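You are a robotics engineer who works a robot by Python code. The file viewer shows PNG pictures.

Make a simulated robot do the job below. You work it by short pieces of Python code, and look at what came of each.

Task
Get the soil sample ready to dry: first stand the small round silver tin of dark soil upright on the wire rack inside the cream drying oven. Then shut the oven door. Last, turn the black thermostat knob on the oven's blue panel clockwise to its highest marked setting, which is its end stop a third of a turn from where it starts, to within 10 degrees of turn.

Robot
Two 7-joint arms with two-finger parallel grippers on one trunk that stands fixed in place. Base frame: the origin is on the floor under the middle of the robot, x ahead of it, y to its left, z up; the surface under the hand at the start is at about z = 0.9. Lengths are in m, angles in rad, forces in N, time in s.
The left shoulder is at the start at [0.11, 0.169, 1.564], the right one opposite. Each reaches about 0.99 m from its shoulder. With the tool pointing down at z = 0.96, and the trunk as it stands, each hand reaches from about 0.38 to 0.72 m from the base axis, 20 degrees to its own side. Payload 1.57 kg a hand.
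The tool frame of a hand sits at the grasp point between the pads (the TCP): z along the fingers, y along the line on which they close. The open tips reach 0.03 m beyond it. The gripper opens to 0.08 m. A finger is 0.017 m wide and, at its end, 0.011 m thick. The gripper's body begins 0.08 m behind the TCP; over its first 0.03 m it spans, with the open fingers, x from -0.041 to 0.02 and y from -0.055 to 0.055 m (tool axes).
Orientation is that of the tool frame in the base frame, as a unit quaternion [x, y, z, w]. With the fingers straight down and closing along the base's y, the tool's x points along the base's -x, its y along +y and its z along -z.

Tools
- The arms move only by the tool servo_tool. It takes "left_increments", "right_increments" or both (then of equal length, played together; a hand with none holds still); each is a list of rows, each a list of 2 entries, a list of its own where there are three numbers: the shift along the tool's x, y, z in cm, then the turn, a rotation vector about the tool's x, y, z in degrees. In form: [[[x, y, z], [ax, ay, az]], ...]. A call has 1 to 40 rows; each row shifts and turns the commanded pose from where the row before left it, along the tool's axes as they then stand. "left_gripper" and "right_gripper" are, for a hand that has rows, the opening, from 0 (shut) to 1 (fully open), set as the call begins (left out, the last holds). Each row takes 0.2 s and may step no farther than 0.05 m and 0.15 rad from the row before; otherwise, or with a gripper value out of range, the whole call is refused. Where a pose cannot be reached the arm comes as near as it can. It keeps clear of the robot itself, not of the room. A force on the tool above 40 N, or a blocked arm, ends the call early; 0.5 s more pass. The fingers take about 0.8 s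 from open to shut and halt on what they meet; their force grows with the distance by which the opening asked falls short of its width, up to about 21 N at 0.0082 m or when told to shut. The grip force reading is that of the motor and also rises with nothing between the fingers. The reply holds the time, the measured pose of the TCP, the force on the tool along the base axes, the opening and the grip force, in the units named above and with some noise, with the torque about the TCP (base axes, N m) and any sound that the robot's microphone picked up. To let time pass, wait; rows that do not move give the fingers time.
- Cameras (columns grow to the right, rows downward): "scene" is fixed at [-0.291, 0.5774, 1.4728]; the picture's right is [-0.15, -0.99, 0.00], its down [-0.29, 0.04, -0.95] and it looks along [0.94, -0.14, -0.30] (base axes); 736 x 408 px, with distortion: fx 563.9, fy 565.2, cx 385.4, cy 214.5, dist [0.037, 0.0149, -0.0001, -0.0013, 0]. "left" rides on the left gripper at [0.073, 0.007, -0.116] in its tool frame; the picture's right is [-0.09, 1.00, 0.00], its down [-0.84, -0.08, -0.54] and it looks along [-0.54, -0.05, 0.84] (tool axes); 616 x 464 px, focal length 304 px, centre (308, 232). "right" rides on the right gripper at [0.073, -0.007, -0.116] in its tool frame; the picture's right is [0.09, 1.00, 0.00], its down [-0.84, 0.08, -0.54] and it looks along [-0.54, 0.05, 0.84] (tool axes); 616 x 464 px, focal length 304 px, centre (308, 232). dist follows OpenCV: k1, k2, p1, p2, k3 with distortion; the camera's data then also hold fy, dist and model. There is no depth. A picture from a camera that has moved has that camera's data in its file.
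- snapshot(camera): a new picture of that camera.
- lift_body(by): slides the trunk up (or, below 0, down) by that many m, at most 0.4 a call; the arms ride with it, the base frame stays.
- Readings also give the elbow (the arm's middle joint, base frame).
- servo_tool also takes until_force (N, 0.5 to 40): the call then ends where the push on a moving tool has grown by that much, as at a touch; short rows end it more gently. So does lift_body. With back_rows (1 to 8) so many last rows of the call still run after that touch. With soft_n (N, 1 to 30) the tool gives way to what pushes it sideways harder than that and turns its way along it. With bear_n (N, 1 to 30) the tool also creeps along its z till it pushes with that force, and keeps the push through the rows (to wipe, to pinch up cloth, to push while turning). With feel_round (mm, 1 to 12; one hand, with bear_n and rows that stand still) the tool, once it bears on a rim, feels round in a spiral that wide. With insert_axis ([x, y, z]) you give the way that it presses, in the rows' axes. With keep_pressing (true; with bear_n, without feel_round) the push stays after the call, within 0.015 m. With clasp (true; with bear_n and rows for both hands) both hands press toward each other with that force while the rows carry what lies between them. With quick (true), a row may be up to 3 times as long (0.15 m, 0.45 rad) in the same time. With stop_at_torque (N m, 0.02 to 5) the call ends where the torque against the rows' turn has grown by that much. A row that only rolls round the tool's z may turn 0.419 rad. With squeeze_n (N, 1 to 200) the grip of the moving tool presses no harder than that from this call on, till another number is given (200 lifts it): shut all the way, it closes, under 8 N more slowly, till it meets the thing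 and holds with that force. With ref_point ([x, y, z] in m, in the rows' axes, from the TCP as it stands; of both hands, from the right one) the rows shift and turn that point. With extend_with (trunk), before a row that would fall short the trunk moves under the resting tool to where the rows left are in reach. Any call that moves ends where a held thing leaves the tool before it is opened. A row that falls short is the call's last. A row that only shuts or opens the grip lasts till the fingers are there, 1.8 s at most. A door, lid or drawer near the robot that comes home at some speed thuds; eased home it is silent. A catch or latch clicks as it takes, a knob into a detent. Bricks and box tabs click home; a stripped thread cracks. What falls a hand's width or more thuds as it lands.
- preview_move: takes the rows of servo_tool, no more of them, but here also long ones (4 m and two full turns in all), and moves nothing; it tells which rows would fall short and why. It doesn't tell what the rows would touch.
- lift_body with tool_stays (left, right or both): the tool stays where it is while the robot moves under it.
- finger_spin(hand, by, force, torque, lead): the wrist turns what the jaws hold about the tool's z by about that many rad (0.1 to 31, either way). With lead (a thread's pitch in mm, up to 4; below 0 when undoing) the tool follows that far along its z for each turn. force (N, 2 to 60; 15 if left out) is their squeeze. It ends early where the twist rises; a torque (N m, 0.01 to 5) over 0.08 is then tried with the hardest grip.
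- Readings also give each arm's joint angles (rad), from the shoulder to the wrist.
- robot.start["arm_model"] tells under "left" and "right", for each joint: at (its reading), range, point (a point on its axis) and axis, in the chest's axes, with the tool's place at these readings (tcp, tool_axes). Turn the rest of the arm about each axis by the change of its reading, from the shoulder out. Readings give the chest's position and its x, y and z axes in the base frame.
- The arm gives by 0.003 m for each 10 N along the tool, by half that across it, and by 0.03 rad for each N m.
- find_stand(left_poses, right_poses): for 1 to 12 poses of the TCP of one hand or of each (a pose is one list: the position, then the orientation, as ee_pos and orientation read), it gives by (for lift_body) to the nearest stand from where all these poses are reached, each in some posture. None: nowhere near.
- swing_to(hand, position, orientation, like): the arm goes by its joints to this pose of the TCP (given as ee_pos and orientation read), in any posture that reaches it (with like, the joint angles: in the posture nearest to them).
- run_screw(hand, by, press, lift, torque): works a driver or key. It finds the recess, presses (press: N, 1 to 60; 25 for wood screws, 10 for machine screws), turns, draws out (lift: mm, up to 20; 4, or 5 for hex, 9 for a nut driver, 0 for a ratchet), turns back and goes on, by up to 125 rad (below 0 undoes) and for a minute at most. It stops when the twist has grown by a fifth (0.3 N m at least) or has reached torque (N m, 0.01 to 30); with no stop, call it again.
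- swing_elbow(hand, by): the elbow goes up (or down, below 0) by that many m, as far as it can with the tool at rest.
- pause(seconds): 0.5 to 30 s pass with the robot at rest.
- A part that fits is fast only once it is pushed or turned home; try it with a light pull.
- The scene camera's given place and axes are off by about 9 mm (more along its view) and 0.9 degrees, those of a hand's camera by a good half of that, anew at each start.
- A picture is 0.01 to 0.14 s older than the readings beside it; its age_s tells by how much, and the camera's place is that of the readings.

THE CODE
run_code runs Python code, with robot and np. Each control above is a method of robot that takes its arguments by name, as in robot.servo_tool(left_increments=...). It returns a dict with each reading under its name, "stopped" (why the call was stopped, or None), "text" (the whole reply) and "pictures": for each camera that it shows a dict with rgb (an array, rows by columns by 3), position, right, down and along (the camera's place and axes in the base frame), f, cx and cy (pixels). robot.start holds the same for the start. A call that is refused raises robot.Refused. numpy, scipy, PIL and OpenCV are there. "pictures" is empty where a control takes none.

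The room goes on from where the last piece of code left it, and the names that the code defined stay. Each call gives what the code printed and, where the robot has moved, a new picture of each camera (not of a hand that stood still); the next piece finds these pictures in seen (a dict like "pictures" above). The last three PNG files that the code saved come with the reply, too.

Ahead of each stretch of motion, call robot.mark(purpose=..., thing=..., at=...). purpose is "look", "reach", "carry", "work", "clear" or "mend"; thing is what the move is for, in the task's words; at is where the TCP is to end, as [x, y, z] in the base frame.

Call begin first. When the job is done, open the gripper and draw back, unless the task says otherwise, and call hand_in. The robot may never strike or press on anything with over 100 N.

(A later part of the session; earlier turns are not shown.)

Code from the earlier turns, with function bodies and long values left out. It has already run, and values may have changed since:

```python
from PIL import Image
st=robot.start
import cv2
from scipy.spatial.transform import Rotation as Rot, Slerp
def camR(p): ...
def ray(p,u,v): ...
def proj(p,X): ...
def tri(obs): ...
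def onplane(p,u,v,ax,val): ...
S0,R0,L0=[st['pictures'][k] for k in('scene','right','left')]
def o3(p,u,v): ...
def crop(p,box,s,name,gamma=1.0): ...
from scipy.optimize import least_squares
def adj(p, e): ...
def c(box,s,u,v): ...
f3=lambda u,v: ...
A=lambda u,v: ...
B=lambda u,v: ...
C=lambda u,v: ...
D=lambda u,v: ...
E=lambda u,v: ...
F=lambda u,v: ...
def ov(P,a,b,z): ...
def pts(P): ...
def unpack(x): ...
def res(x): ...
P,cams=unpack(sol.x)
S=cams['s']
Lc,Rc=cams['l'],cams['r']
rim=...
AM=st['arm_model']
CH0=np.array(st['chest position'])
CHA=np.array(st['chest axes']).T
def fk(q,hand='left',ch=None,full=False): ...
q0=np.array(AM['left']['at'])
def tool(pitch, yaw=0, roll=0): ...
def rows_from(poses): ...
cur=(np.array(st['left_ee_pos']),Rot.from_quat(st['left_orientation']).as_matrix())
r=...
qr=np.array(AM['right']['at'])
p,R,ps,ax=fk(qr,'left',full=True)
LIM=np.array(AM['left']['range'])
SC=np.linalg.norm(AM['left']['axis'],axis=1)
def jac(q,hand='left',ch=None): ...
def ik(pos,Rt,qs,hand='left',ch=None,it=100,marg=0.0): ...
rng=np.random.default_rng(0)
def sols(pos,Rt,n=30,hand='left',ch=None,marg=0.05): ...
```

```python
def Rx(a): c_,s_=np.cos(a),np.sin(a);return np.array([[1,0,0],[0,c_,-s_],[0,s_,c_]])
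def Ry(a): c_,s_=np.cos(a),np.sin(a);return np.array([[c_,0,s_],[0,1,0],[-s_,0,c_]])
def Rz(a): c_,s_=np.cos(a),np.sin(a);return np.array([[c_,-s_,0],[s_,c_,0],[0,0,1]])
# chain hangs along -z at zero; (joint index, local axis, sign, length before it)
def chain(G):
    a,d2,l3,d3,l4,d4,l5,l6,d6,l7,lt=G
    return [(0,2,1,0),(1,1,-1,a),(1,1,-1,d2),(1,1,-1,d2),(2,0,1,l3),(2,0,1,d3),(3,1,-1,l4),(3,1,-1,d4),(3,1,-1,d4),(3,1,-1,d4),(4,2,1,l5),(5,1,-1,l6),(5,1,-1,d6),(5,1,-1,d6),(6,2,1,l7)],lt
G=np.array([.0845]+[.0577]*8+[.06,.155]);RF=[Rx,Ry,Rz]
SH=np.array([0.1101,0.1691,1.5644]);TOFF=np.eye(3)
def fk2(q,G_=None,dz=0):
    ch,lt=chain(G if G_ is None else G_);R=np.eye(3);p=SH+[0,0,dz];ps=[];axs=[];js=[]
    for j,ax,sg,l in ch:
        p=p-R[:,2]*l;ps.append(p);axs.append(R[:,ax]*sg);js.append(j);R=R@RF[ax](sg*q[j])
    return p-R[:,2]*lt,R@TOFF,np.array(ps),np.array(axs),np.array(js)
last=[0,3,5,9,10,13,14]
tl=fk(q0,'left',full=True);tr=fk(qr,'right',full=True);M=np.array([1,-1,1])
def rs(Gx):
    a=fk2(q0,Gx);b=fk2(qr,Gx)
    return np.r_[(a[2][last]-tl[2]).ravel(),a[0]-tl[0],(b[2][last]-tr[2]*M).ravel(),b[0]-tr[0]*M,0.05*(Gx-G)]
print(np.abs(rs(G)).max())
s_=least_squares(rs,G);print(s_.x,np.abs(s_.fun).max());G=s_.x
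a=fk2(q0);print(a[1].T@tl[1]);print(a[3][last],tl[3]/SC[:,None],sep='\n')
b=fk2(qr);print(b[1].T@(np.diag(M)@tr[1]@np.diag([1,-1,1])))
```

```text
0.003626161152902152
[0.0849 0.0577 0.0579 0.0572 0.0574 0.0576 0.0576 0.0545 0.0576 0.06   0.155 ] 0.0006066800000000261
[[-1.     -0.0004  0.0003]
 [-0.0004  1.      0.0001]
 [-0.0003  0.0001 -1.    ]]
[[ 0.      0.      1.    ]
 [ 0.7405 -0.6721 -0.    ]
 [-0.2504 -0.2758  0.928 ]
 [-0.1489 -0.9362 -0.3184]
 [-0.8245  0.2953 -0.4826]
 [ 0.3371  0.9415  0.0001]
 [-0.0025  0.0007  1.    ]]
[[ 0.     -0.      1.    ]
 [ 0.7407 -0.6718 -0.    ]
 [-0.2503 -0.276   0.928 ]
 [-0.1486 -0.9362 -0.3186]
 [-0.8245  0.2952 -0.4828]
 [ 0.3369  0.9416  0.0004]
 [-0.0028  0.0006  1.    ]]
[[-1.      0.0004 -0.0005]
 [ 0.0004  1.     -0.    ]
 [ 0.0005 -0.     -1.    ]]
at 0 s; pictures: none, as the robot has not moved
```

```python
TOFF=np.diag([-1.,1,-1]);CHN,LT=chain(G)
JS=np.array([c_[0] for c_ in CHN]);JM=np.eye(7)[JS]
def fk3(q,dz=0):
    R=np.eye(3);p=SH+[0,0,dz];ps=np.empty((15,3));axs=np.empty((15,3))
    for i,(j,ax,sg,l) in enumerate(CHN):
        p=p-R[:,2]*l;ps[i]=p;axs[i]=R[:,ax]*sg;R=R@RF[ax](sg*q[j])
    return p-R[:,2]*LT,R@TOFF,ps,axs
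def logR(R):
    return cv2.Rodrigues(R)[0].ravel()
def ik(pos,Rt,qs,dz=0,it=60,marg=0.0):
    lo,hi=LIM[:,0]+marg/SC,LIM[:,1]-marg/SC
    q=np.clip(np.array(qs,float),lo,hi)
    for _ in range(it):
        p,R,ps,ax=fk3(q,dz);e=np.r_[np.array(pos)-p,0.25*logR(Rt@R.T)]
        if np.linalg.norm(e)<5e-5:break
        J=np.vstack([np.cross(ax,p-ps).T,.25*ax.T])@JM/SC;free=np.ones(7,bool)
        for k in range(3):
            Jf=J*free;dq=Jf.T@np.linalg.solve(Jf@Jf.T+1e-4*np.eye(6),e)
            dq*=min(1,.3/max(np.abs(dq).max(),1e-9))
            qn=q+dq/SC;hit=((qn<lo-1e-9)&(q<=lo+1e-6))|((qn>hi+1e-9)&(q>=hi-1e-6))
            if not hit.any():break
            free&=~hit
        q=np.clip(qn,lo,hi)
    return q,np.linalg.norm(e)
def sols(pos,Rt,n=30,dz=0,marg=0.05):
    out=[]
    for i in range(n):
        q,e=ik(pos,Rt,rng.uniform(LIM[:,0],LIM[:,1]),dz,50,marg)
        if e<1e-3: out.append(q)
    return sorted(out,key=lambda q:(q[5]>0,q[2]))
import time;t0=time.time()
for nm,pos,Rt in [('pick',[.562,.336,.92],tool(25,0,180)),('place',[.76,.43,1.172],tool(25,0,180)),('pick0',[.562,.336,.92],tool(25,0,0)),('place0',[.76,.43,1.172],tool(25,0,0))]:
    print(nm)
    for q in sols(pos,Rt,20): print(np.degrees(q*SC).round(0),fk3(q)[2][9])
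print(time.time()-t0)
```

```text
pick
[119. -40. -68.  76. -16. -80.  46.] [0.3267 0.2051 1.1707]
[ 99. -25. -58.  79.   6. -76.  62.] [0.2962 0.1792 1.1354]
[-11. -15.  48.  73. 159.  -3.  72.] [0.1624 0.3279 1.1092]
[-11. -15.  48.  73. 161.  -3.  71.] [0.1625 0.3281 1.1094]
[-11. -15.  48.  73. 161.  -3.  71.] [0.1624 0.3281 1.1094]
[ -16.  -17.   51.   71. -134.   -3.   11.] [0.1651 0.3343 1.115 ]
[-37. -31.  60.  67. -68. -18. -30.] [0.1861 0.3621 1.1444]
[  30.   -3.   11.   83. -110.   33.  -69.] [0.1679 0.2485 1.0659]
[ 17.  -5.  24.  81. -99.  23. -64.] [0.1591 0.2757 1.0748]
[ -4. -11.  43.  75. -69.   7. -68.] [0.1588 0.3158 1.0991]
[ -5. -12.  44.  74. -65.   6. -71.] [0.1593 0.3182 1.101 ]
[ -9. -13.  46.  73. -48.   4. -84.] [0.1609 0.3238 1.1056]
place
[ 73.  36. -61.  53.  -1. -55. 130.] [0.3768 0.3188 1.2476]
[ 62.  38. -47.  65.   7. -61. 133.] [0.382  0.3165 1.232 ]
[ 42.  40. -16.  76.  25. -63. 142.] [0.3787 0.3319 1.2113]
[-12.  37.  65.  46.  85. -46. 139.] [0.3592 0.3481 1.2545]
[  29.   41.    7.   76. -141.   60.  -32.] [0.3705 0.3476 1.2101]
[  21.   40.   22.   73. -131.   57.  -30.] [0.3647 0.3557 1.2156]
[  16.   40.   31.   71. -125.   54.  -30.] [0.3618 0.3586 1.2208]
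[-107.  -36.   61.  -54.   -1.   56.  -50.] [0.3772 0.3184 1.2469]
pick0
[ 39.  -3.   1.  84.  63. -40. -73.] [0.1786 0.2291 1.0635]
[-24. -22.  55.  69. -89.  -8. 156.] [0.1719 0.346  1.1266]
[-88. -68.  57.  81. -27. -59. 160.] [0.2843 0.3887 1.2059]
[-37. -31.  60.  67. -69. -17. 150.] [0.1855 0.3616 1.1437]
[-70. -56.  63.  72. -37. -43. 154.] [0.2423 0.3883 1.1873]
[-63. -50.  63.  70. -42. -37. 152.] [0.2274 0.385  1.1784]
[  80.  -14.  -43.   82. -155.   68.   77.] [0.2594 0.1734 1.102 ]
[-14. -16.  50.  72.  24.   3.  31.] [0.1641 0.332  1.1129]
[-15. -17.  51.  71.  45.   3.  12.] [0.165  0.3342 1.1149]
[-90. -68.  56.  82. 154.  60. -20.] [0.2878 0.3883 1.207 ]
[-61. -49.  63.  69. 136.  36. -28.] [0.2236 0.3838 1.176 ]
place0
[ 36.  40.  -5.  77.  32. -62. -35.] [0.375  0.3397 1.2092]
[ 35.  41.  -3.  77.  33. -62. -35.] [0.3744 0.3408 1.2091]
[ 32.  41.   2.  77.  36. -61. -33.] [0.3726 0.3441 1.2093]
[ 27.  41.  12.  76.  42. -59. -32.] [0.3687 0.3503 1.2112]
[ 25.  41.  16.  75.  45. -58. -31.] [0.3672 0.3526 1.2127]
[-10.  37.  64.  48.  83. -46. -40.] [0.3587 0.3497 1.2527]
[  47.   40.  -24.   74. -160.   63.  140.] [0.3809 0.3263 1.2149]
[  -7.   38.   61.   51. -100.   47.  142.] [0.358  0.3523 1.2494]
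1.6916964054107666
at 0 s; pictures: none, as the robot has not moved
```

```python
from PIL import ImageDraw
def overlay(p,q,name,dz=0,rad=0.055,s=2):
    im=Image.fromarray(np.array(p['rgb']).astype('uint8'));im=im.resize((im.width*s,im.height*s),Image.BICUBIC);d=ImageDraw.Draw(im)
    t,R,ps,ax=fk3(q,dz)
    for X in ps:
        uv=proj(p,X)[0]*s;z=(X-p['position'])@p['along'];r=p['f']*rad/z*s
        d.ellipse([uv[0]-r,uv[1]-r,uv[0]+r,uv[1]+r],outline=(0,255,0));d.ellipse([uv[0]-2,uv[1]-2,uv[0]+2,uv[1]+2],fill=(255,255,0))
    im.save(name)
overlay(S,q0,'c1.png')
```

```text
at 0 s; pictures: c1.png
```

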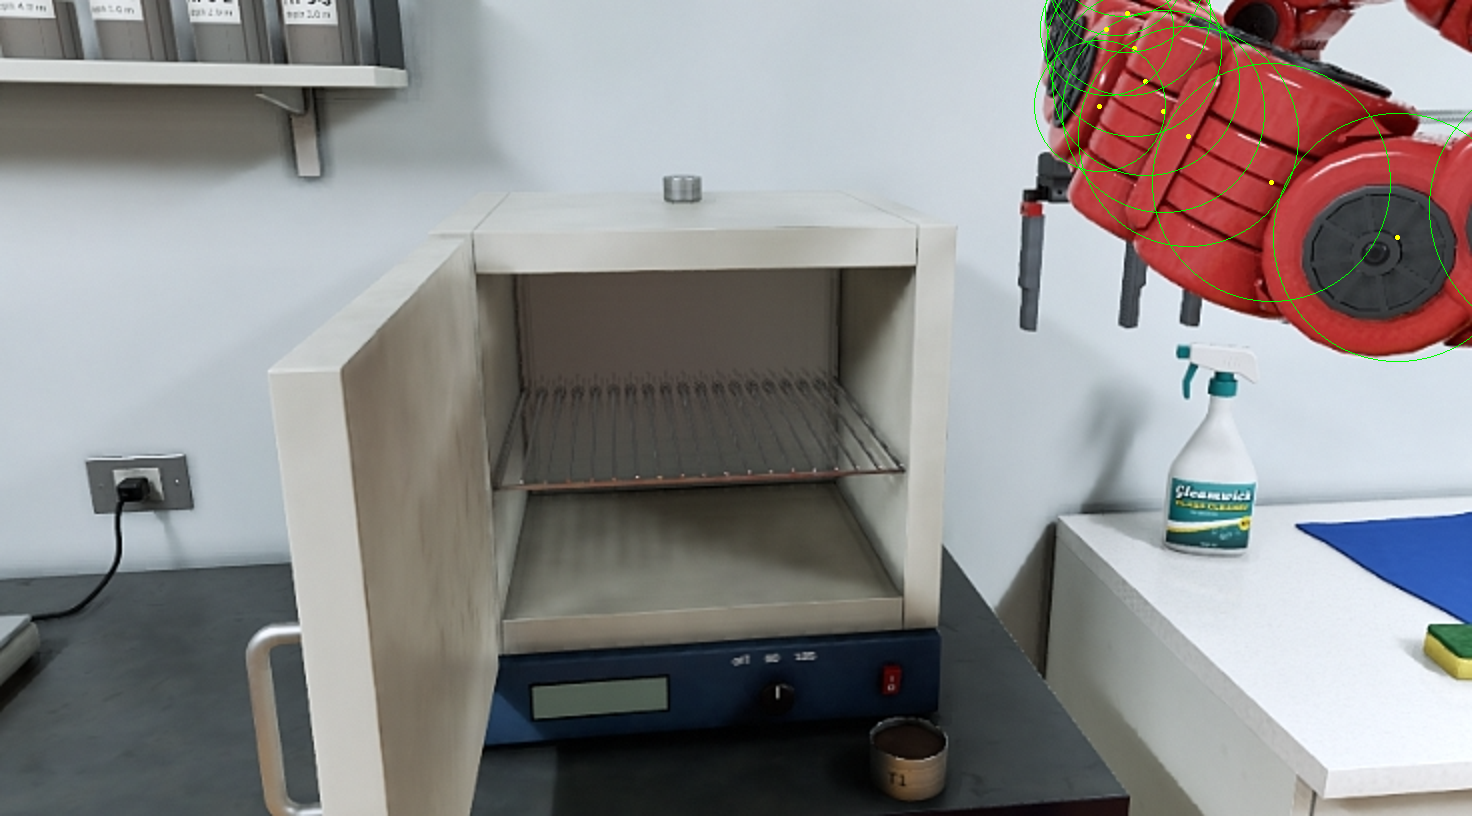

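```python
HINGE=np.array([0.636,0.7225])
def sdbox(X,lo,hi):
    lo,hi=np.array(lo),np.array(hi);d=np.abs(X-(lo+hi)/2)-(hi-lo)/2
    return np.linalg.norm(np.maximum(d,0),axis=1)+np.minimum(d.max(1),0)
BOX={'bench':([.51,.15,0],[1.13,2,.902]),'white':([.45,-1.5,0],[1.13,-.025,.912]),'base':([.651,.283,.9],[1.03,.726,.988]),'floor':([.666,.283,.9],[1.03,.726,1.023]),
'wallR':([.666,.283,.9],[1.03,.318,1.37]),'wallL':([.666,.691,.9],[1.03,.726,1.37]),'top':([.666,.283,1.335],[1.03,.726,1.37]),'rack':([.676,.3,1.14],[1.03,.7,1.149])}
def doorframe(X,th):
    # th: opening in degrees; door axes: a along the door from the hinge, b out of its outer face
    t=np.radians(th);ua=np.array([-np.sin(t),-np.cos(t)]);ub=np.array([-np.cos(t),np.sin(t)])
    d=X[:,:2]-HINGE;return np.c_[d@ua,d@ub,X[:,2]]
def doorpt(a,b,z,th):
    t=np.radians(th);return np.r_[HINGE+a*np.array([-np.sin(t),-np.cos(t)])+b*np.array([-np.cos(t),np.sin(t)]),z]
def sddoor(X,th):
    Y=doorframe(X,th);return np.minimum(sdbox(Y,[0,-.03,.988],[.443,0,1.37]),sdbox(Y,[.375,0,1.11],[.425,.042,1.245]))
def handpts(gap):
    L=[]
    for sy in(-1,1):
        for z in(.022,0,-.025,-.05,-.07): L.append([0,sy*(gap/2+.006),z,.009])
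    for x in(-.031,.01):
        for y in(-.045,0,.045):
            for z in(-.09,-.11): L.append([x,y,z,.012])
    L+=[[.073,.007,-.125,.03],[.04,0,-.125,.03],[0,0,-.135,.045]]
    return np.array(L)
RARM=np.r_[[.07]*10,[.062]*5]
RP=fk3(qr)[2]*M
def spheres(q,gap,dz=0):
    p,R,ps,_=fk3(q,dz);h=handpts(gap);return np.vstack([ps,p+h[:,:3]@R.T]),np.r_[RARM,h[:,3]],p,R
RH=np.vstack([RP[8:],[[.648,.026,1.41],[.575,.02,1.43],[.648,.05,1.34],[.648,.05,1.29]]]);RHr=np.r_[RARM[8:],.06,.035,.035,.035]
def clear(q,gap,th=90,dz=0):
    X,r,p,R=spheres(q,gap,dz);o={k:(sdbox(X,*b)-r) for k,b in BOX.items()};o['door']=sddoor(X,th)-r
    o['right']=(np.linalg.norm(X[:,None]-(RH+[0,0,dz])[None],axis=2)-RHr).min(1)-r
    return o
def report(Q,gap,th=90,step=1,dz=0):
    for i in list(range(0,len(Q)-1,step))+[len(Q)-1]:
        q=Q[i];o=clear(q,gap,th if np.isscalar(th) else th[i],dz);k=sorted(o,key=lambda k:o[k].min())[:2];p,R,ps,_=fk3(q,dz)
        print(i,p.round(3),'yaw %.0f pitch %.0f'%(np.degrees(np.arctan2(R[1,2],R[0,2])),-np.degrees(np.arcsin(R[2,2]))),np.degrees(q*SC).round(0),[(a,int(o[a].argmin()),round(float(o[a].min()),3)) for a in k])
TIN=np.array([.562,.336,.922])
Rg=tool(20,15,180);pg=TIN-0.012*Rg[:,2];ppre=pg-0.085*Rg[:,2]+[0,0,.005]
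qpre,e=ik(ppre,Rg,np.radians([30,-3,11,83,-110,33,-69])/SC);print(e,ppre)
Q=[q0+(qpre-q0)*s for s in np.linspace(0,1,13)];report(Q,.08)
for yaw in(0,15,25):
  print(yaw)
  for q in sols(ppre,tool(20,yaw,180),16): print(np.degrees(q*SC).round(0),fk3(q)[2][7:10].round(2).tolist())
```

```text
5.330529660011316e-06 [0.474  0.3124 0.9602]
0 [0.65  0.169 1.313] yaw -17 pitch 90 [  48.  112.  -59.   19. -159.  119. -160.] [('right', 14, 0.021), ('top', 23, 0.061)]
1 [0.693 0.138 1.304] yaw -62 pitch 73 [  46.  100.  -54.   26. -156.  111. -151.] [('right', 15, 0.024), ('top', 29, 0.062)]
2 [0.732 0.125 1.298] yaw -59 pitch 58 [  45.   89.  -49.   34. -154.  102. -142.] [('top', 14, 0.043), ('wallR', 14, 0.043)]
3 [0.765 0.131 1.287] yaw -54 pitch 44 [  44.   77.  -44.   42. -152.   94. -133.] [('top', 14, 0.005), ('wallR', 14, 0.005)]
4 [0.788 0.153 1.263] yaw -48 pitch 34 [  42.   66.  -38.   49. -149.   86. -124.] [('top', 13, -0.05), ('wallR', 13, -0.05)]
5 [0.799 0.186 1.226] yaw -40 pitch 26 [  41.   54.  -33.   57. -147.   78. -115.] [('wallR', 14, -0.054), ('top', 13, -0.04)]
6 [0.792 0.224 1.177] yaw -30 pitch 21 [  40.   42.  -28.   65. -144.   70. -106.] [('wallR', 14, -0.063), ('rack', 30, 0.015)]
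7 [0.766 0.259 1.122] yaw -21 pitch 19 [  38.   31.  -23.   72. -142.   61.  -97.] [('wallR', 39, -0.026), ('rack', 39, -0.012)]
8 [0.724 0.289 1.067] yaw -12 pitch 19 [  37.   19.  -18.   80. -140.   53.  -88.] [('wallR', 15, -0.003), ('rack', 31, 0.014)]
9 [0.668 0.31  1.02 ] yaw -3 pitch 19 [  36.    8.  -13.   88. -137.   45.  -79.] [('floor', 15, -0.006), ('wallR', 21, 0.008)]
10 [0.604 0.321 0.985] yaw 4 pitch 20 [  34.   -4.   -8.   95. -135.   37.  -70.] [('base', 20, 0.018), ('floor', 20, 0.033)]
11 [0.538 0.321 0.965] yaw 11 pitch 20 [  33.  -16.   -3.  103. -133.   29.  -61.] [('bench', 20, 0.042), ('base', 20, 0.077)]
12 [0.474 0.312 0.96 ] yaw 15 pitch 20 [  32.  -27.    2.  111. -130.   21.  -52.] [('bench', 20, 0.042), ('base', 20, 0.136)]
0
[ 77. -27. -29. 109.  45. -83.  82.] [[0.15, 0.06, 1.17], [0.17, 0.08, 1.12], [0.19, 0.13, 1.09]]
[ 12. -28.  47. 100. 147.  -4.  75.] [[-0.0, 0.25, 1.19], [0.02, 0.28, 1.15], [0.06, 0.3, 1.11]]
[  82.  -29.  -37.  110. -143.   90. -103.] [[0.18, 0.06, 1.18], [0.2, 0.08, 1.14], [0.21, 0.13, 1.1]]
[  48.  -21.    9.  106. -105.   46.  -78.] [[0.04, 0.13, 1.15], [0.06, 0.15, 1.1], [0.09, 0.19, 1.07]]
[ 40. -21.  17. 105. -98.  37. -74.] [[0.03, 0.15, 1.15], [0.04, 0.18, 1.11], [0.08, 0.21, 1.07]]
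[ 36. -22.  23. 104. -94.  31. -73.] [[0.02, 0.17, 1.16], [0.03, 0.2, 1.11], [0.07, 0.23, 1.08]]
[ 15. -27.  44. 101. -59.   7. -83.] [[-0.0, 0.24, 1.19], [0.02, 0.27, 1.14], [0.06, 0.29, 1.11]]
[  10.  -29.   48.  100.  -12.    3. -125.] [[-0.0, 0.25, 1.19], [0.02, 0.29, 1.15], [0.06, 0.3, 1.12]]
[  10.  -29.   48.  100.   -4.    3. -132.] [[-0.0, 0.26, 1.2], [0.02, 0.29, 1.15], [0.06, 0.31, 1.12]]
15
[ 90. -46. -66. 112.  18. -87.  55.] [[0.24, 0.04, 1.25], [0.27, 0.06, 1.21], [0.27, 0.1, 1.16]]
[ 22. -28.  14. 110.  22. -12. 169.] [[0.0, 0.16, 1.16], [0.02, 0.18, 1.11], [0.07, 0.2, 1.08]]
[  26.  -27.    8.  110. -141.   15.  -34.] [[0.01, 0.14, 1.16], [0.03, 0.16, 1.11], [0.07, 0.18, 1.07]]
[ 13. -29.  24. 109. 156.  13.  48.] [[-0.01, 0.2, 1.17], [0.02, 0.22, 1.12], [0.06, 0.23, 1.09]]
[ 12. -29.  25. 109. 151.  14.  54.] [[-0.01, 0.2, 1.17], [0.01, 0.22, 1.12], [0.06, 0.24, 1.09]]
[  3. -31.  35. 109. 135.  23.  82.] [[-0.01, 0.24, 1.18], [0.02, 0.26, 1.13], [0.06, 0.27, 1.1]]
25
[ 60. -37. -49. 109.  44. -46.  76.] [[0.14, 0.01, 1.21], [0.17, 0.02, 1.16], [0.2, 0.05, 1.13]]
[ 56. -36. -45. 109.  45. -42.  80.] [[0.12, 0.01, 1.2], [0.16, 0.02, 1.16], [0.18, 0.05, 1.12]]
[  20.  -28.   -6.  111.  -16.  -13. -169.] [[0.01, 0.12, 1.16], [0.04, 0.12, 1.11], [0.09, 0.14, 1.07]]
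[-35. -41.  56. 111. -32. -72. -66.] [[0.07, 0.34, 1.23], [0.1, 0.35, 1.18], [0.14, 0.33, 1.14]]
[  74.  -44.  -62.  109. -145.   62. -118.] [[0.19, 0.0, 1.24], [0.23, 0.02, 1.2], [0.25, 0.05, 1.15]]
[ 19. -28.  -5. 111. 160.  13.  16.] [[0.01, 0.12, 1.16], [0.04, 0.13, 1.11], [0.08, 0.14, 1.07]]
[-30. -39.  51. 111. 144.  67. 109.] [[0.05, 0.33, 1.22], [0.09, 0.34, 1.17], [0.12, 0.32, 1.13]]
at 0 s; pictures: none, as the robot has not moved
```

```python
from scipy.interpolate import CubicSpline
def nodecost(q,gap,th,marg=0.04,skip=(),dz=0):
    X,r,p,R=spheres(q,gap,dz);out=[]
    d=np.min([sdbox(X,*b) for k,b in BOX.items() if k not in skip],axis=0)-r
    out.append(np.maximum(0,marg-d))
    if 'door' not in skip: out.append(np.maximum(0,marg-(sddoor(X,th)-r)))
    dr=(np.linalg.norm(X[:,None]-(RH+[0,0,dz])[None],axis=2)-RHr).min(1)-r;out.append(np.maximum(0,0.02-dr))
    out.append(0.3*np.maximum(0,0.26-np.hypot(X[5:15,0],X[5:15,1])))
    return np.concatenate(out),p,R
def optimize(Q0,nodefn,fix0=True,wj=1.,wc=5.,wv=.3,iters=40,lm=0.12):
    # nodefn(i,q)->(residuals,p); smoothness in joints and in the TCP's path
    N=len(Q0);Z=np.array(Q0)*SC;lo,hi=LIM[:,0]*SC,LIM[:,1]*SC
    D1=np.diff(np.eye(N),axis=0);D2=np.diff(np.eye(N),2,axis=0);Dm=np.vstack([wv*D1,D2*2])
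    def ev(i,z):
        r,p=nodefn(i,z/SC);return np.r_[r,1.0*np.maximum(0,lo+lm-z),1.0*np.maximum(0,z-hi+lm)],p
    def tot(Z):
        E_=[ev(i,Z[i]) for i in range(N)];Pp=np.array([e[1] for e in E_])
        return sum((e[0]**2).sum() for e in E_[fix0:])+((wj*Dm@Z)**2).sum()+((wc*Dm@Pp)**2).sum(),E_,Pp
    lam=1e-2;f,E_,Pp=tot(Z)
    for it in range(iters):
        H=np.kron(wj**2*Dm.T@Dm,np.eye(7));g=H@Z.ravel();JP=np.zeros((3*N,7*N))
        for i in range(N):
            if i==0 and fix0: continue
            Jr=[];Jp=[]
            for j in range(7):
                z=Z[i].copy();z[j]+=1e-5;r,p=ev(i,z);Jr.append((r-E_[i][0])/1e-5);Jp.append((p-E_[i][1])/1e-5)
            Jr=np.array(Jr).T;JP[3*i:3*i+3,7*i:7*i+7]=np.array(Jp).T
            H[7*i:7*i+7,7*i:7*i+7]+=Jr.T@Jr;g[7*i:7*i+7]+=Jr.T@E_[i][0]
        Hc=np.kron(wc**2*Dm.T@Dm,np.eye(3));H+=JP.T@Hc@JP;g+=JP.T@Hc@Pp.ravel()
        k0=7 if fix0 else 0;ok=False
        for t in range(10):
            dz_=np.zeros(7*N);dz_[k0:]=-np.linalg.solve(H[k0:,k0:]+lam*np.eye(7*N-k0),g[k0:])
            Z2=Z+dz_.reshape(N,7);f2,E2,P2=tot(Z2)
            if f2<f: ok=True;break
            lam*=4
        if not ok:break
        dn=f-f2;Z,f,E_,Pp=Z2,f2,E2,P2;lam=max(lam/4,1e-5)
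        if dn<1e-5*f:break
    return Z/SC,f
def posecost(p,R,pt,Rt,wp=100,wr=20): return np.r_[wp*(p-pt),wr*logR(Rt@R.T)]
def retime(Pfun,v=0.04,w=0.11,ramp=3,nmin=2):
    # Pfun(s)->(p,R); even rows with eased ends
    ss=np.linspace(0,1,300);PP=[Pfun(s) for s in ss]
    d=np.array([max(np.linalg.norm(b[0]-a[0])/v,np.linalg.norm(logR(a[1].T@b[1]))/w) for a,b in zip(PP[:-1],PP[1:])]);u=np.r_[0,np.cumsum(d)]
    r0,r1=(ramp,ramp) if np.isscalar(ramp) else ramp
    n=nmin
    while True:
        k=np.arange(n);wt=np.minimum(1,np.minimum((k+1)/(r0+1),(n-k)/(r1+1)))
        if wt.sum()>=u[-1]:break
        n+=1
    uu=np.r_[0,np.cumsum(wt)]/wt.sum()*u[-1];sl=np.interp(uu,u,ss)
    return [Pfun(s) for s in sl],sl
def jpath(Q,start=None,end=None):
    cs=CubicSpline(np.linspace(0,1,len(Q)),Q,bc_type='natural');a=fk3(Q[0])[:2];b=fk3(Q[-1])[:2]
    start=start or a;end=end or b
    d0,d1=start[0]-a[0],end[0]-b[0];r0,r1=logR(start[1]@a[1].T),logR(end[1]@b[1].T)
    def f(s):
        p,R=fk3(cs(s))[:2];return p+(1-s)*d0+s*d1,Rot.from_rotvec((1-s)*r0+s*r1).as_matrix()@R
    return f,cs
Rg=tool(20,10,180);pg=TIN-0.012*Rg[:,2];ppre=np.array([.505,.326,.995])
qpre,e=ik(ppre,Rg,np.radians([35,-10,15,100,-110,33,-69])/SC);N=14
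def nf(i,q):
    r,p,R=nodecost(q,.08,90,marg=.045);r=20*r
    if i==N-1: r=np.r_[r,posecost(p,R,ppre,Rg)]
    return r,p
Qi=[q0]
for s in np.linspace(0,1,N)[1:]:
    q=q0+(qpre-q0)*s;R=fk3(q)[1];Qi.append(ik(cur[0]+(ppre-cur[0])*s,R,q,it=20)[0])
t0=time.time();Q1,f=optimize(Qi,nf);print(f,time.time()-t0);report(Q1,.08)
f1,cs1=jpath(Q1,cur,(ppre,Rg));poses1,sl=retime(f1);print(len(poses1))
print(robot.preview_move(left_increments=rows_from(poses1+[(pg,Rg)]))['text'])
```

```text
2.132750564250436 1.1626534461975098
0 [0.65  0.169 1.313] yaw -17 pitch 90 [  48.  112.  -59.   19. -159.  119. -160.] [('right', 14, 0.021), ('top', 23, 0.061)]
1 [0.654 0.181 1.355] yaw -77 pitch 67 [  55.  103.  -51.   32. -142.  120. -148.] [('right', 15, 0.04), ('top', 23, 0.043)]
2 [0.647 0.204 1.389] yaw -74 pitch 46 [  59.   90.  -44.   45. -126.  120. -135.] [('top', 29, 0.043), ('wallR', 29, 0.043)]
3 [0.632 0.234 1.405] yaw -71 pitch 27 [  60.   76.  -35.   56. -113.  119. -123.] [('top', 29, 0.05), ('wallR', 29, 0.053)]
4 [0.61  0.267 1.4  ] yaw -66 pitch 15 [  60.   63.  -26.   68. -101.  117. -111.] [('top', 27, 0.066), ('wallR', 15, 0.068)]
5 [0.588 0.298 1.378] yaw -59 pitch 9 [ 59.  53. -16.  79. -93. 114. -98.] [('top', 15, 0.047), ('wallR', 15, 0.047)]
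6 [0.573 0.325 1.341] yaw -51 pitch 9 [ 57.  44.  -4.  90. -88. 109. -85.] [('top', 15, 0.04), ('wallR', 15, 0.04)]
7 [0.573 0.347 1.293] yaw -41 pitch 14 [ 54.  37.   7.  99. -89. 102. -71.] [('top', 15, 0.044), ('wallR', 15, 0.054)]
8 [0.583 0.363 1.24 ] yaw -30 pitch 21 [ 49.  30.  18. 106. -94.  93. -57.] [('wallR', 15, 0.072), ('top', 15, 0.091)]
9 [0.594 0.374 1.185] yaw -20 pitch 27 [  43.   23.   27.  112. -102.   82.  -42.] [('rack', 15, 0.046), ('wallR', 20, 0.062)]
10 [0.599 0.377 1.131] yaw -8 pitch 30 [  35.   14.   35.  115. -114.   69.  -26.] [('rack', 15, 0.045), ('wallR', 20, 0.047)]
11 [0.591 0.371 1.08 ] yaw 2 pitch 30 [  28.    3.   39.  117. -129.   53.  -11.] [('wallR', 20, 0.046), ('floor', 20, 0.062)]
12 [0.56  0.354 1.034] yaw 9 pitch 25 [  22.  -11.   39.  116. -146.   35.    5.] [('base', 20, 0.065), ('wallR', 20, 0.071)]
13 [0.505 0.327 0.995] yaw 10 pitch 20 [  18.  -24.   37.  113. -166.   16.   21.] [('bench', 15, 0.076), ('base', 20, 0.108)]
40
every row is in reach
at 0 s; pictures: scene
```

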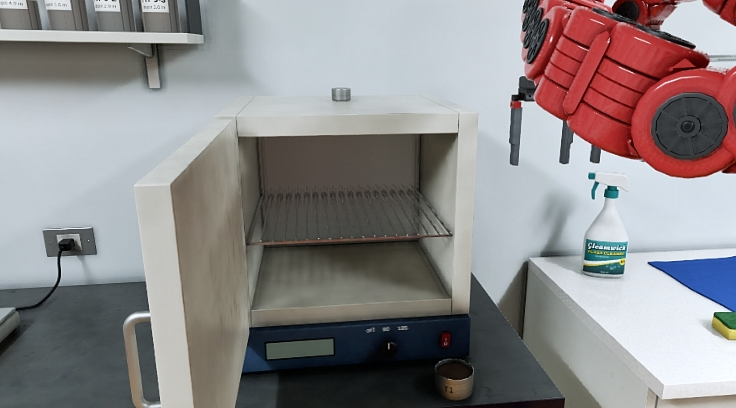

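```python
def optimize(Q0,nodefn,fix0=True,wj=1.,wc=5.,wv=.3,wo=1.0,wl=0.,iters=40,lm=0.12):
    N=len(Q0);Z=np.array(Q0)*SC;lo,hi=LIM[:,0]*SC,LIM[:,1]*SC
    D1=np.diff(np.eye(N),axis=0);D2=np.diff(np.eye(N),2,axis=0);Dm=np.vstack([wv*D1,D2*2]);Dc=np.vstack([(wv+wl)*D1,D2*2])
    def ev(i,z):
        r,p,R=nodefn(i,z/SC);return np.r_[r,1.0*np.maximum(0,lo+lm-z),1.0*np.maximum(0,z-hi+lm)],np.r_[wc*p,wo*R[:,2],wo*.5*R[:,0]]
    def tot(Z):
        E_=[ev(i,Z[i]) for i in range(N)];Pp=np.array([e[1] for e in E_])
        return sum((e[0]**2).sum() for e in E_[fix0:])+((wj*Dm@Z)**2).sum()+((Dc@Pp)**2).sum(),E_,Pp
    lam=1e-2;f,E_,Pp=tot(Z);m=9
    for it in range(iters):
        H=np.kron(wj**2*Dm.T@Dm,np.eye(7));g=H@Z.ravel();JP=np.zeros((m*N,7*N))
        for i in range(N):
            if i==0 and fix0: continue
            Jr=[];Jp=[]
            for j in range(7):
                z=Z[i].copy();z[j]+=1e-5;r,p=ev(i,z);Jr.append((r-E_[i][0])/1e-5);Jp.append((p-E_[i][1])/1e-5)
            Jr=np.array(Jr).T;JP[m*i:m*i+m,7*i:7*i+7]=np.array(Jp).T
            H[7*i:7*i+7,7*i:7*i+7]+=Jr.T@Jr;g[7*i:7*i+7]+=Jr.T@E_[i][0]
        Hc=np.kron(Dc.T@Dc,np.eye(m));H+=JP.T@Hc@JP;g+=JP.T@Hc@Pp.ravel()
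        k0=7 if fix0 else 0;ok=False
        for t in range(10):
            dz_=np.zeros(7*N);dz_[k0:]=-np.linalg.solve(H[k0:,k0:]+lam*np.eye(7*N-k0),g[k0:])
            Z2=Z+dz_.reshape(N,7);f2,E2,P2=tot(Z2)
            if f2<f: ok=True;break
            lam*=4
        if not ok:break
        dn=f-f2;Z,f,E_,Pp=Z2,f2,E2,P2;lam=max(lam/4,1e-5)
        if dn<1e-5*f:break
    return Z/SC,f
def nf(i,q):
    r,p,R=nodecost(q,.08,90,marg=.045);r=30*r
    if i==N-1: r=np.r_[r,posecost(p,R,ppre,Rg)]
    r=np.r_[r,10*max(0,p[2]-1.315),3*np.maximum(0,np.abs(q*SC)-(LIM[:,1]*SC+.02))]
    return r,p,R
best=[]
for mid in ([40,45,-25,95,-160,115,-110],[60,45,-50,95,-160,115,-150],[30,45,0,100,-150,110,-60]):
    qm=np.radians(mid)/SC;Qi=[q0+(qm-q0)*s for s in np.linspace(0,1,7)]+[qm+(qpre-qm)*s for s in np.linspace(0,1,8)[1:]]
    Qx,f=optimize(Qi,nf,wj=.7,wc=10,wl=.7,wo=1.5,iters=80,lm=.06);print(f);best.append((f,Qx))
Q1=min(best,key=lambda b:b[0])[1];report(Q1,.08)
f1,cs1=jpath(Q1,cur,(ppre,Rg));poses1,sl=retime(f1,w=.135,ramp=2);print(len(poses1))
print(robot.preview_move(left_increments=rows_from(poses1+[(pg,Rg)]))['text'])
```

```text
7.882521350717839
7.882528857700921
7.882544150037156
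0 [0.65  0.169 1.313] yaw -17 pitch 90 [  48.  112.  -59.   19. -159.  119. -160.] [('right', 14, 0.021), ('top', 23, 0.061)]
1 [0.626 0.202 1.323] yaw -70 pitch 82 [  65.  110.  -68.   28. -150.  119. -153.] [('top', 29, 0.034), ('wallR', 29, 0.034)]
2 [0.606 0.24  1.322] yaw -73 pitch 71 [  78.  103.  -73.   34. -145.  118. -149.] [('top', 27, 0.042), ('wallR', 27, 0.042)]
3 [0.592 0.279 1.31 ] yaw -72 pitch 60 [  86.   92.  -74.   35. -143.  117. -148.] [('top', 25, 0.044), ('wallR', 25, 0.044)]
4 [0.584 0.315 1.29 ] yaw -70 pitch 49 [  90.   80.  -70.   36. -143.  118. -146.] [('top', 25, 0.043), ('wallR', 15, 0.046)]
5 [0.581 0.347 1.263] yaw -67 pitch 39 [  89.   69.  -60.   40. -142.  120. -140.] [('wallR', 15, 0.04), ('top', 25, 0.05)]
6 [0.584 0.371 1.232] yaw -61 pitch 32 [  82.   59.  -46.   51. -137.  122. -131.] [('wallR', 15, 0.043), ('top', 25, 0.068)]
7 [0.586 0.384 1.2  ] yaw -54 pitch 28 [  71.   49.  -27.   66. -128.  121. -116.] [('wallR', 15, 0.058), ('rack', 15, 0.071)]
8 [0.583 0.386 1.167] yaw -44 pitch 28 [  60.   39.   -7.   82. -116.  114.  -99.] [('rack', 15, 0.044), ('wallR', 15, 0.073)]
9 [0.578 0.381 1.133] yaw -32 pitch 30 [  49.   28.   13.   96. -107.   99.  -81.] [('rack', 15, 0.042), ('wallR', 15, 0.084)]
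10 [0.573 0.371 1.099] yaw -20 pitch 32 [  40.   15.   30.  107. -105.   78.  -61.] [('rack', 15, 0.067), ('floor', 15, 0.084)]
11 [0.562 0.358 1.065] yaw -7 pitch 32 [  33.    2.   42.  115. -112.   56.  -37.] [('floor', 15, 0.075), ('base', 15, 0.085)]
12 [0.541 0.343 1.029] yaw 4 pitch 28 [  25.  -12.   46.  118. -132.   35.  -10.] [('base', 20, 0.085), ('floor', 20, 0.096)]
13 [0.506 0.327 0.996] yaw 9 pitch 20 [  17.  -24.   38.  113. -165.   16.   21.] [('bench', 15, 0.077), ('base', 20, 0.108)]
29
left hand would fall short: row 5, 6, 7, 16, 17, 18, 19, 20, 21, 22, 23, 24, 25, 26, 27, 28, 29 (row 5: joint 3, 6 at its end (1 is at the shoulder); short by 0.022 m and 0.14 rad; another posture of the arm reaches the last pose; with extend_with the robot looks for a place from which the rows are in reach)
at 0 s; pictures: scene
```

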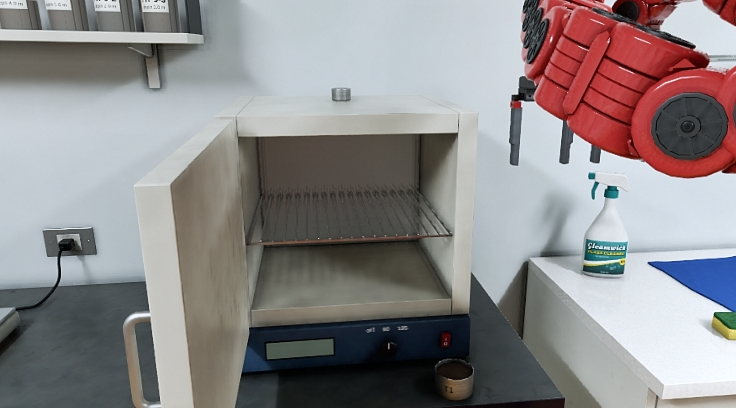

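```python
def track(poses,q,dz=0):
    out=[q]
    for p,R in poses[1:]:
        q,e=ik(p,R,q,dz);out.append(q)
    return out
Rg=tool(20,0,180);pg=TIN-0.012*Rg[:,2];ppre=np.array([.505,.336,.99])
qpre,e=ik(ppre,Rg,np.radians([40,-15,15,105,-110,40,-69])/SC)
cands=[]
for zmax,mg in((1.33,.1),(1.345,.14),(1.36,.18)):
    def nf(i,q):
        r,p,R=nodecost(q,.08,90,marg=.05);r=30*r
        if i==N-1: r=np.r_[r,posecost(p,R,ppre,Rg)]
        m_=min(1,i/3)*mg*np.array([1,1,2,1,1,1,1])
        r=np.r_[r,10*max(0,p[2]-zmax),8*np.maximum(0,np.abs(q*SC)-(LIM[:,1]*SC-m_))]
        return r,p,R
    Qx,f=optimize(Q1,nf,wj=1,wc=10,wl=.5,wo=1.2,iters=80,lm=.06);print(f);report(Qx,.08)
    f1,cs1=jpath(Qx,cur,(ppre,Rg));poses1,sl=retime(f1,w=.135,ramp=2);print(len(poses1));cands.append((Qx,poses1))
    print(robot.preview_move(left_increments=rows_from(poses1+[(pg,Rg)]))['text'])
```

```text
5.593639762175956
0 [0.65  0.169 1.313] yaw -17 pitch 90 [  48.  112.  -59.   19. -159.  119. -160.] [('right', 14, 0.021), ('top', 23, 0.061)]
1 [0.624 0.212 1.334] yaw -81 pitch 74 [  67.  110.  -64.   25. -141.  116. -152.] [('top', 29, 0.032), ('wallR', 29, 0.032)]
2 [0.604 0.254 1.339] yaw -79 pitch 58 [  79.  105.  -65.   25. -129.  114. -150.] [('top', 27, 0.047), ('wallR', 27, 0.047)]
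3 [0.591 0.291 1.33 ] yaw -77 pitch 43 [  85.   96.  -62.   21. -123.  112. -151.] [('top', 16, 0.049), ('wallR', 16, 0.049)]
4 [0.582 0.322 1.31 ] yaw -73 pitch 30 [  89.   86.  -58.   18. -120.  111. -152.] [('wallR', 15, 0.048), ('top', 15, 0.048)]
5 [0.579 0.347 1.282] yaw -69 pitch 19 [  89.   75.  -51.   19. -119.  111. -151.] [('wallR', 15, 0.047), ('top', 15, 0.05)]
6 [0.582 0.365 1.248] yaw -63 pitch 10 [  85.   64.  -41.   23. -116.  112. -147.] [('wallR', 15, 0.05), ('door', 12, 0.052)]
7 [0.584 0.376 1.21 ] yaw -57 pitch 4 [  78.   54.  -28.   31. -111.  112. -141.] [('door', 12, 0.054), ('wallR', 15, 0.061)]
8 [0.582 0.381 1.171] yaw -50 pitch 1 [  69.   45.  -14.   42. -102.  109. -133.] [('rack', 15, 0.065), ('door', 12, 0.07)]
9 [0.576 0.381 1.132] yaw -42 pitch 1 [  58.   34.    2.   54.  -90.  101. -124.] [('rack', 15, 0.049), ('wallR', 15, 0.081)]
10 [0.566 0.375 1.095] yaw -33 pitch 4 [  46.   23.   19.   65.  -77.   87. -114.] [('rack', 15, 0.064), ('wallR', 15, 0.089)]
11 [0.552 0.365 1.059] yaw -23 pitch 9 [  34.    8.   35.   76.  -64.   65. -104.] [('floor', 15, 0.077), ('base', 15, 0.09)]
12 [0.533 0.352 1.024] yaw -12 pitch 14 [ 22.  -9.  49.  87. -51.  36. -95.] [('base', 15, 0.084), ('floor', 15, 0.092)]
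13 [0.506 0.336 0.99 ] yaw -0 pitch 20 [  9. -25.  59.  99. -39.   1. -85.] [('bench', 15, 0.072), ('base', 15, 0.115)]
28
every row is in reach
6.249176145704675
0 [0.65  0.169 1.313] yaw -17 pitch 90 [  48.  112.  -59.   19. -159.  119. -160.] [('right', 14, 0.021), ('top', 23, 0.061)]
1 [0.633 0.194 1.343] yaw -78 pitch 72 [  64.  110.  -62.   26. -140.  116. -154.] [('top', 29, 0.037), ('wallR', 29, 0.037)]
2 [0.617 0.23  1.358] yaw -78 pitch 55 [  75.  106.  -61.   24. -126.  112. -153.] [('top', 29, 0.041), ('wallR', 29, 0.041)]
3 [0.606 0.268 1.355] yaw -78 pitch 39 [  81.   98.  -58.   19. -117.  110. -156.] [('top', 29, 0.047), ('wallR', 27, 0.054)]
4 [0.594 0.301 1.337] yaw -74 pitch 25 [  86.   89.  -56.   15. -113.  109. -160.] [('top', 15, 0.046), ('wallR', 15, 0.046)]
5 [0.587 0.329 1.309] yaw -70 pitch 13 [  88.   77.  -52.   14. -112.  109. -161.] [('wallR', 15, 0.046), ('top', 15, 0.046)]
6 [0.587 0.352 1.273] yaw -64 pitch 4 [  87.   66.  -44.   17. -111.  109. -159.] [('wallR', 15, 0.046), ('top', 15, 0.047)]
7 [0.59  0.367 1.233] yaw -58 pitch -2 [  81.   55.  -33.   25. -107.  110. -153.] [('wallR', 15, 0.054), ('door', 12, 0.061)]
8 [0.59  0.375 1.19 ] yaw -50 pitch -5 [  72.   46.  -19.   37. -100.  108. -144.] [('wallR', 15, 0.065), ('door', 12, 0.075)]
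9 [0.585 0.377 1.147] yaw -42 pitch -4 [  61.   35.   -3.   50.  -89.  101. -133.] [('rack', 15, 0.05), ('wallR', 15, 0.074)]
10 [0.575 0.373 1.106] yaw -33 pitch 0 [  48.   24.   14.   62.  -77.   88. -121.] [('rack', 15, 0.052), ('wallR', 15, 0.083)]
11 [0.559 0.364 1.065] yaw -23 pitch 6 [  36.   10.   30.   74.  -65.   66. -109.] [('floor', 15, 0.078), ('rack', 15, 0.091)]
12 [0.537 0.352 1.027] yaw -12 pitch 13 [ 23.  -7.  45.  86. -53.  37. -97.] [('base', 15, 0.083), ('floor', 15, 0.089)]
13 [0.506 0.336 0.989] yaw -0 pitch 20 [ 10. -24.  57.  99. -41.   2. -85.] [('bench', 15, 0.071), ('base', 15, 0.115)]
29
every row is in reach
7.21057050743724
0 [0.65  0.169 1.313] yaw -17 pitch 90 [  48.  112.  -59.   19. -159.  119. -160.] [('right', 14, 0.021), ('top', 23, 0.061)]
1 [0.638 0.198 1.35 ] yaw -76 pitch 68 [  64.  109.  -60.   26. -138.  115. -147.] [('top', 29, 0.038), ('wallR', 29, 0.038)]
2 [0.631 0.235 1.373] yaw -73 pitch 48 [  75.  100.  -58.   28. -124.  111. -140.] [('top', 29, 0.045), ('wallR', 29, 0.047)]
3 [0.627 0.273 1.384] yaw -70 pitch 28 [  79.   88.  -53.   29. -114.  108. -139.] [('top', 20, 0.047), ('wallR', 20, 0.047)]
4 [0.619 0.306 1.385] yaw -66 pitch 11 [  82.   74.  -50.   34. -109.  107. -139.] [('top', 15, 0.047), ('wallR', 15, 0.047)]
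5 [0.609 0.334 1.374] yaw -61 pitch -2 [  81.   60.  -44.   42. -104.  108. -139.] [('top', 15, 0.049), ('wallR', 15, 0.049)]
6 [0.596 0.354 1.351] yaw -55 pitch -9 [  77.   49.  -35.   53.  -98.  108. -137.] [('top', 15, 0.045), ('wallR', 15, 0.055)]
7 [0.584 0.366 1.314] yaw -49 pitch -11 [  71.   40.  -23.   63.  -92.  106. -132.] [('top', 15, 0.047), ('wallR', 15, 0.068)]
8 [0.577 0.372 1.267] yaw -43 pitch -9 [  64.   33.   -9.   72.  -86.  101. -124.] [('top', 15, 0.055), ('wallR', 15, 0.077)]
9 [0.572 0.372 1.215] yaw -36 pitch -3 [  56.   26.    6.   80.  -80.   92. -114.] [('wallR', 15, 0.082), ('top', 15, 0.096)]
10 [0.565 0.369 1.16 ] yaw -29 pitch 3 [  47.   17.   22.   86.  -75.   79. -103.] [('rack', 15, 0.068), ('wallR', 15, 0.087)]
11 [0.555 0.361 1.103] yaw -21 pitch 10 [ 38.   6.  35.  92. -71.  61. -91.] [('rack', 15, 0.079), ('wallR', 15, 0.096)]
12 [0.536 0.35  1.045] yaw -11 pitch 16 [ 28.  -7.  46.  97. -68.  37. -78.] [('base', 15, 0.092), ('floor', 15, 0.092)]
13 [0.506 0.337 0.989] yaw -1 pitch 19 [ 14. -22.  52. 100. -68.   7. -64.] [('bench', 15, 0.071), ('base', 15, 0.115)]
31
every row is in reach
at 0 s; pictures: scene
```

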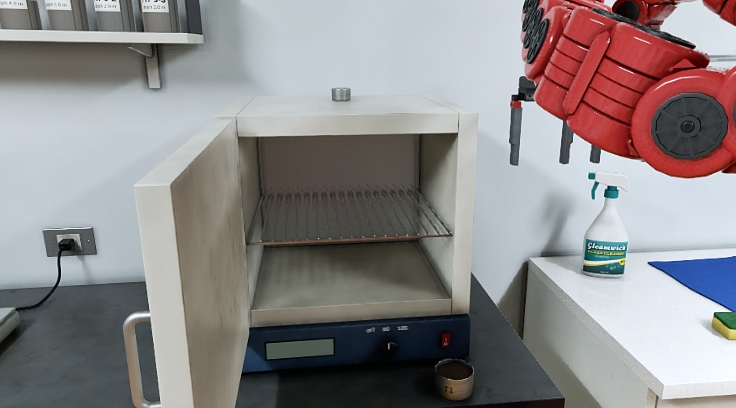

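```python
def manifold(p,R,q,span=1.0,dz=0):
    out=[q]
    for sg in(1,-1):
        qq=q.copy();prev=None
        for k in range(int(span/.1)):
            t,_,ps,ax=fk3(qq,dz);J=np.vstack([np.cross(ax,t-ps).T,.25*ax.T])@JM/SC;n=np.linalg.svd(J)[2][-1]
            n=n*(sg*np.sign(n[2]) if prev is None else np.sign(n@prev));prev=n
            qq,e=ik(p,R,qq+.1*n/SC,dz)
            if e>1e-3:break
            out.append(qq)
    return out
def worst(poses,Q,gap,th=90,span=1.0,step=2):
    for i in range(0,len(poses),step):
        ms=manifold(*poses[i],Q[i],span);os_=[clear(q,gap,th if np.isscalar(th) else th[i]) for q in ms]
        w={k:min(o[k].min() for o in os_) for k in os_[0]};ks=sorted(w,key=w.get)[:3]
        print(i,poses[i][0].round(3),np.degrees(Q[i]*SC).round(0),[(k,round(float(w[k]),3)) for k in ks])
cands2=[]
for zmax,mg,dm in((1.335,.1,.11),(1.345,.12,.13)):
    def nf(i,q):
        r,p,R=nodecost(q,.08,90,marg=.05);r=30*r
        if i==N-1: r=np.r_[r,posecost(p,R,ppre,Rg)]
        m_=min(1,i/3)*mg*np.array([1,1,2,1,1,1,1]);ps=fk3(q)[2]
        r=np.r_[r,10*max(0,p[2]-zmax),8*np.maximum(0,np.abs(q*SC)-(LIM[:,1]*SC-m_)),20*np.maximum(0,dm-(sddoor(ps,90)-RARM))]
        return r,p,R
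    Qx,f=optimize(Q1,nf,wj=1,wc=10,wl=.5,wo=1.2,iters=80,lm=.06);print(f);report(Qx,.08)
    f1,cs1=jpath(Qx,cur,(ppre,Rg));poses1,sl=retime(f1,w=.135,ramp=2);print(len(poses1));cands2.append((Qx,poses1))
    print(robot.preview_move(left_increments=rows_from(poses1+[(pg,Rg)]))['text'])
    worst(poses1,track(poses1,q0),.08,step=3)
```

```text
5.759347707402885
0 [0.65  0.169 1.313] yaw -17 pitch 90 [  48.  112.  -59.   19. -159.  119. -160.] [('right', 14, 0.021), ('top', 23, 0.061)]
1 [0.634 0.189 1.339] yaw -76 pitch 74 [  63.  110.  -63.   27. -142.  116. -154.] [('top', 29, 0.04), ('wallR', 29, 0.04)]
2 [0.618 0.217 1.354] yaw -78 pitch 58 [  75.  104.  -64.   29. -130.  114. -151.] [('top', 29, 0.04), ('wallR', 29, 0.04)]
3 [0.606 0.246 1.352] yaw -77 pitch 41 [  81.   93.  -62.   28. -123.  112. -152.] [('top', 29, 0.046), ('wallR', 27, 0.047)]
4 [0.598 0.269 1.337] yaw -75 pitch 25 [  86.   79.  -60.   27. -119.  111. -155.] [('top', 14, 0.048), ('wallR', 16, 0.054)]
5 [0.593 0.288 1.311] yaw -71 pitch 10 [  88.   65.  -56.   27. -117.  112. -158.] [('top', 15, 0.048), ('wallR', 15, 0.048)]
6 [0.59  0.304 1.277] yaw -66 pitch -3 [  86.   52.  -47.   31. -113.  112. -159.] [('wallR', 15, 0.046), ('top', 15, 0.048)]
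7 [0.587 0.318 1.238] yaw -59 pitch -10 [  80.   43.  -35.   38. -106.  112. -156.] [('wallR', 15, 0.046), ('top', 15, 0.067)]
8 [0.583 0.33  1.196] yaw -51 pitch -12 [  70.   35.  -20.   47.  -96.  109. -149.] [('wallR', 15, 0.049), ('rack', 20, 0.087)]
9 [0.577 0.338 1.154] yaw -43 pitch -10 [  59.   28.   -3.   57.  -84.  100. -139.] [('wallR', 15, 0.056), ('rack', 15, 0.068)]
10 [0.567 0.342 1.112] yaw -33 pitch -5 [  46.   18.   15.   66.  -71.   86. -128.] [('rack', 15, 0.062), ('wallR', 15, 0.067)]
11 [0.554 0.343 1.071] yaw -24 pitch 3 [  33.    6.   32.   76.  -58.   64. -116.] [('wallR', 15, 0.083), ('floor', 15, 0.088)]
12 [0.533 0.341 1.03 ] yaw -13 pitch 11 [  21.  -10.   47.   87.  -45.   35. -104.] [('base', 15, 0.087), ('floor', 15, 0.092)]
13 [0.506 0.336 0.99 ] yaw -0 pitch 20 [  9. -25.  59.  99. -32.   1. -92.] [('bench', 15, 0.072), ('base', 15, 0.115)]
30
every row is in reach
0 [0.653 0.17  1.31 ] [  48.  112.  -59.   19. -159.  119. -160.] [('right', 0.021), ('top', 0.061), ('wallR', 0.061)]
3 [0.639 0.187 1.334] [  61.  109.  -62.   26. -145.  117. -155.] [('top', 0.038), ('wallR', 0.038), ('right', 0.045)]
6 [0.617 0.223 1.352] [  74.   99.  -62.   31. -131.  115. -150.] [('top', 0.037), ('wallR', 0.037), ('right', 0.084)]
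9 [0.604 0.258 1.344] [  82.   85.  -60.   29. -122.  113. -153.] [('top', 0.042), ('wallR', 0.047), ('right', 0.129)]
12 [0.595 0.287 1.312] [  88.   67.  -57.   25. -117.  110. -159.] [('top', 0.047), ('wallR', 0.047), ('door', 0.106)]
15 [0.59  0.313 1.252] [  91.   51.  -49.   19. -113.  107. -165.] [('wallR', 0.045), ('top', 0.057), ('rack', 0.101)]
18 [0.58  0.335 1.171] [ 108.   31.  -55.   16. -129.  101. -158.] [('wallR', 0.052), ('rack', 0.08), ('door', 0.122)]
21 [0.566 0.342 1.107] [ 141.   11.  -64.   -5. -164.   88. -148.] [('rack', 0.056), ('wallR', 0.066), ('floor', 0.102)]
24 [0.545 0.342 1.053] [ 141.   15.  -60.  -11. -164.   75. -137.] [('floor', 0.051), ('base', 0.06), ('wallR', 0.085)]
27 [0.519 0.338 1.007] [ 141.   20.  -58.  -22. -164.   55. -123.] [('base', 0.042), ('bench', 0.048), ('floor', 0.057)]
6.185712278832742
0 [0.65  0.169 1.313] yaw -17 pitch 90 [  48.  112.  -59.   19. -159.  119. -160.] [('right', 14, 0.021), ('top', 23, 0.061)]
1 [0.639 0.185 1.343] yaw -74 pitch 73 [  62.  110.  -62.   27. -142.  116. -153.] [('right', 15, 0.041), ('top', 29, 0.043)]
2 [0.627 0.209 1.365] yaw -75 pitch 56 [  72.  103.  -62.   30. -130.  113. -149.] [('top', 29, 0.043), ('wallR', 29, 0.043)]
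3 [0.618 0.235 1.373] yaw -75 pitch 39 [  79.   92.  -60.   32. -121.  111. -149.] [('top', 29, 0.041), ('wallR', 29, 0.045)]
4 [0.611 0.256 1.367] yaw -73 pitch 21 [  82.   77.  -58.   34. -117.  111. -152.] [('top', 27, 0.045), ('wallR', 27, 0.052)]
5 [0.607 0.271 1.349] yaw -70 pitch 5 [  83.   61.  -54.   38. -113.  111. -156.] [('top', 27, 0.049), ('wallR', 16, 0.05)]
6 [0.602 0.285 1.319] yaw -66 pitch -7 [  79.   48.  -45.   44. -107.  112. -158.] [('top', 15, 0.043), ('wallR', 15, 0.043)]
7 [0.595 0.299 1.28 ] yaw -59 pitch -14 [  72.   38.  -32.   52.  -98.  111. -155.] [('wallR', 15, 0.047), ('top', 15, 0.048)]
8 [0.587 0.311 1.236] yaw -52 pitch -15 [  63.   32.  -16.   60.  -88.  106. -149.] [('wallR', 15, 0.049), ('top', 15, 0.069)]
9 [0.579 0.32  1.188] yaw -43 pitch -12 [  53.   25.    1.   67.  -77.   96. -140.] [('wallR', 15, 0.05), ('rack', 20, 0.088)]
10 [0.569 0.328 1.139] yaw -34 pitch -6 [  42.   16.   19.   74.  -66.   81. -129.] [('wallR', 15, 0.058), ('rack', 15, 0.065)]
11 [0.555 0.333 1.09 ] yaw -24 pitch 2 [  31.    4.   36.   80.  -54.   61. -118.] [('wallR', 15, 0.076), ('rack', 15, 0.08)]
12 [0.534 0.336 1.04 ] yaw -13 pitch 11 [  20.  -11.   49.   89.  -42.   33. -106.] [('base', 15, 0.092), ('floor', 15, 0.092)]
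13 [0.506 0.336 0.99 ] yaw -0 pitch 20 [  9. -25.  59.  99. -31.   1. -94.] [('bench', 15, 0.071), ('base', 15, 0.115)]
31
every row is in reach
0 [0.653 0.17  1.31 ] [  48.  112.  -59.   19. -159.  119. -160.] [('right', 0.021), ('top', 0.061), ('wallR', 0.061)]
3 [0.645 0.182 1.335] [  59.  109.  -60.   26. -146.  117. -154.] [('right', 0.04), ('top', 0.042), ('wallR', 0.042)]
6 [0.629 0.212 1.364] [  71.  100.  -60.   32. -131.  114. -148.] [('top', 0.04), ('wallR', 0.04), ('right', 0.074)]
9 [0.618 0.243 1.37 ] [  79.   87.  -58.   33. -120.  111. -150.] [('top', 0.04), ('wallR', 0.048), ('right', 0.109)]
12 [0.61  0.267 1.354] [  85.   68.  -58.   31. -114.  108. -158.] [('top', 0.044), ('wallR', 0.051), ('door', 0.126)]
15 [0.6   0.292 1.301] [  92.   47.  -56.   27. -114.  107. -166.] [('wallR', 0.044), ('top', 0.044), ('rack', 0.114)]
18 [0.584 0.316 1.211] [ 110.   15.  -63.   36. -142.  112. -157.] [('wallR', 0.048), ('rack', 0.087), ('top', 0.089)]
21 [0.57  0.328 1.142] [  97.    2.  -54.   71. -142.  117. -137.] [('wallR', 0.057), ('rack', 0.065), ('floor', 0.124)]
24 [0.552 0.334 1.081] [  92.   -9.  -53.   90. -150.  114. -124.] [('wallR', 0.08), ('rack', 0.088), ('floor', 0.098)]
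27 [0.528 0.336 1.026] [  86.  -20.  -54.  105. -158.  105. -113.] [('base', 0.092), ('floor', 0.1), ('bench', 0.104)]
30 [0.505 0.336 0.99 ] [  82.  -27.  -57.  111. -163.   95. -107.] [('bench', 0.071), ('base', 0.116), ('floor', 0.131)]
at 0 s; pictures: scene
```

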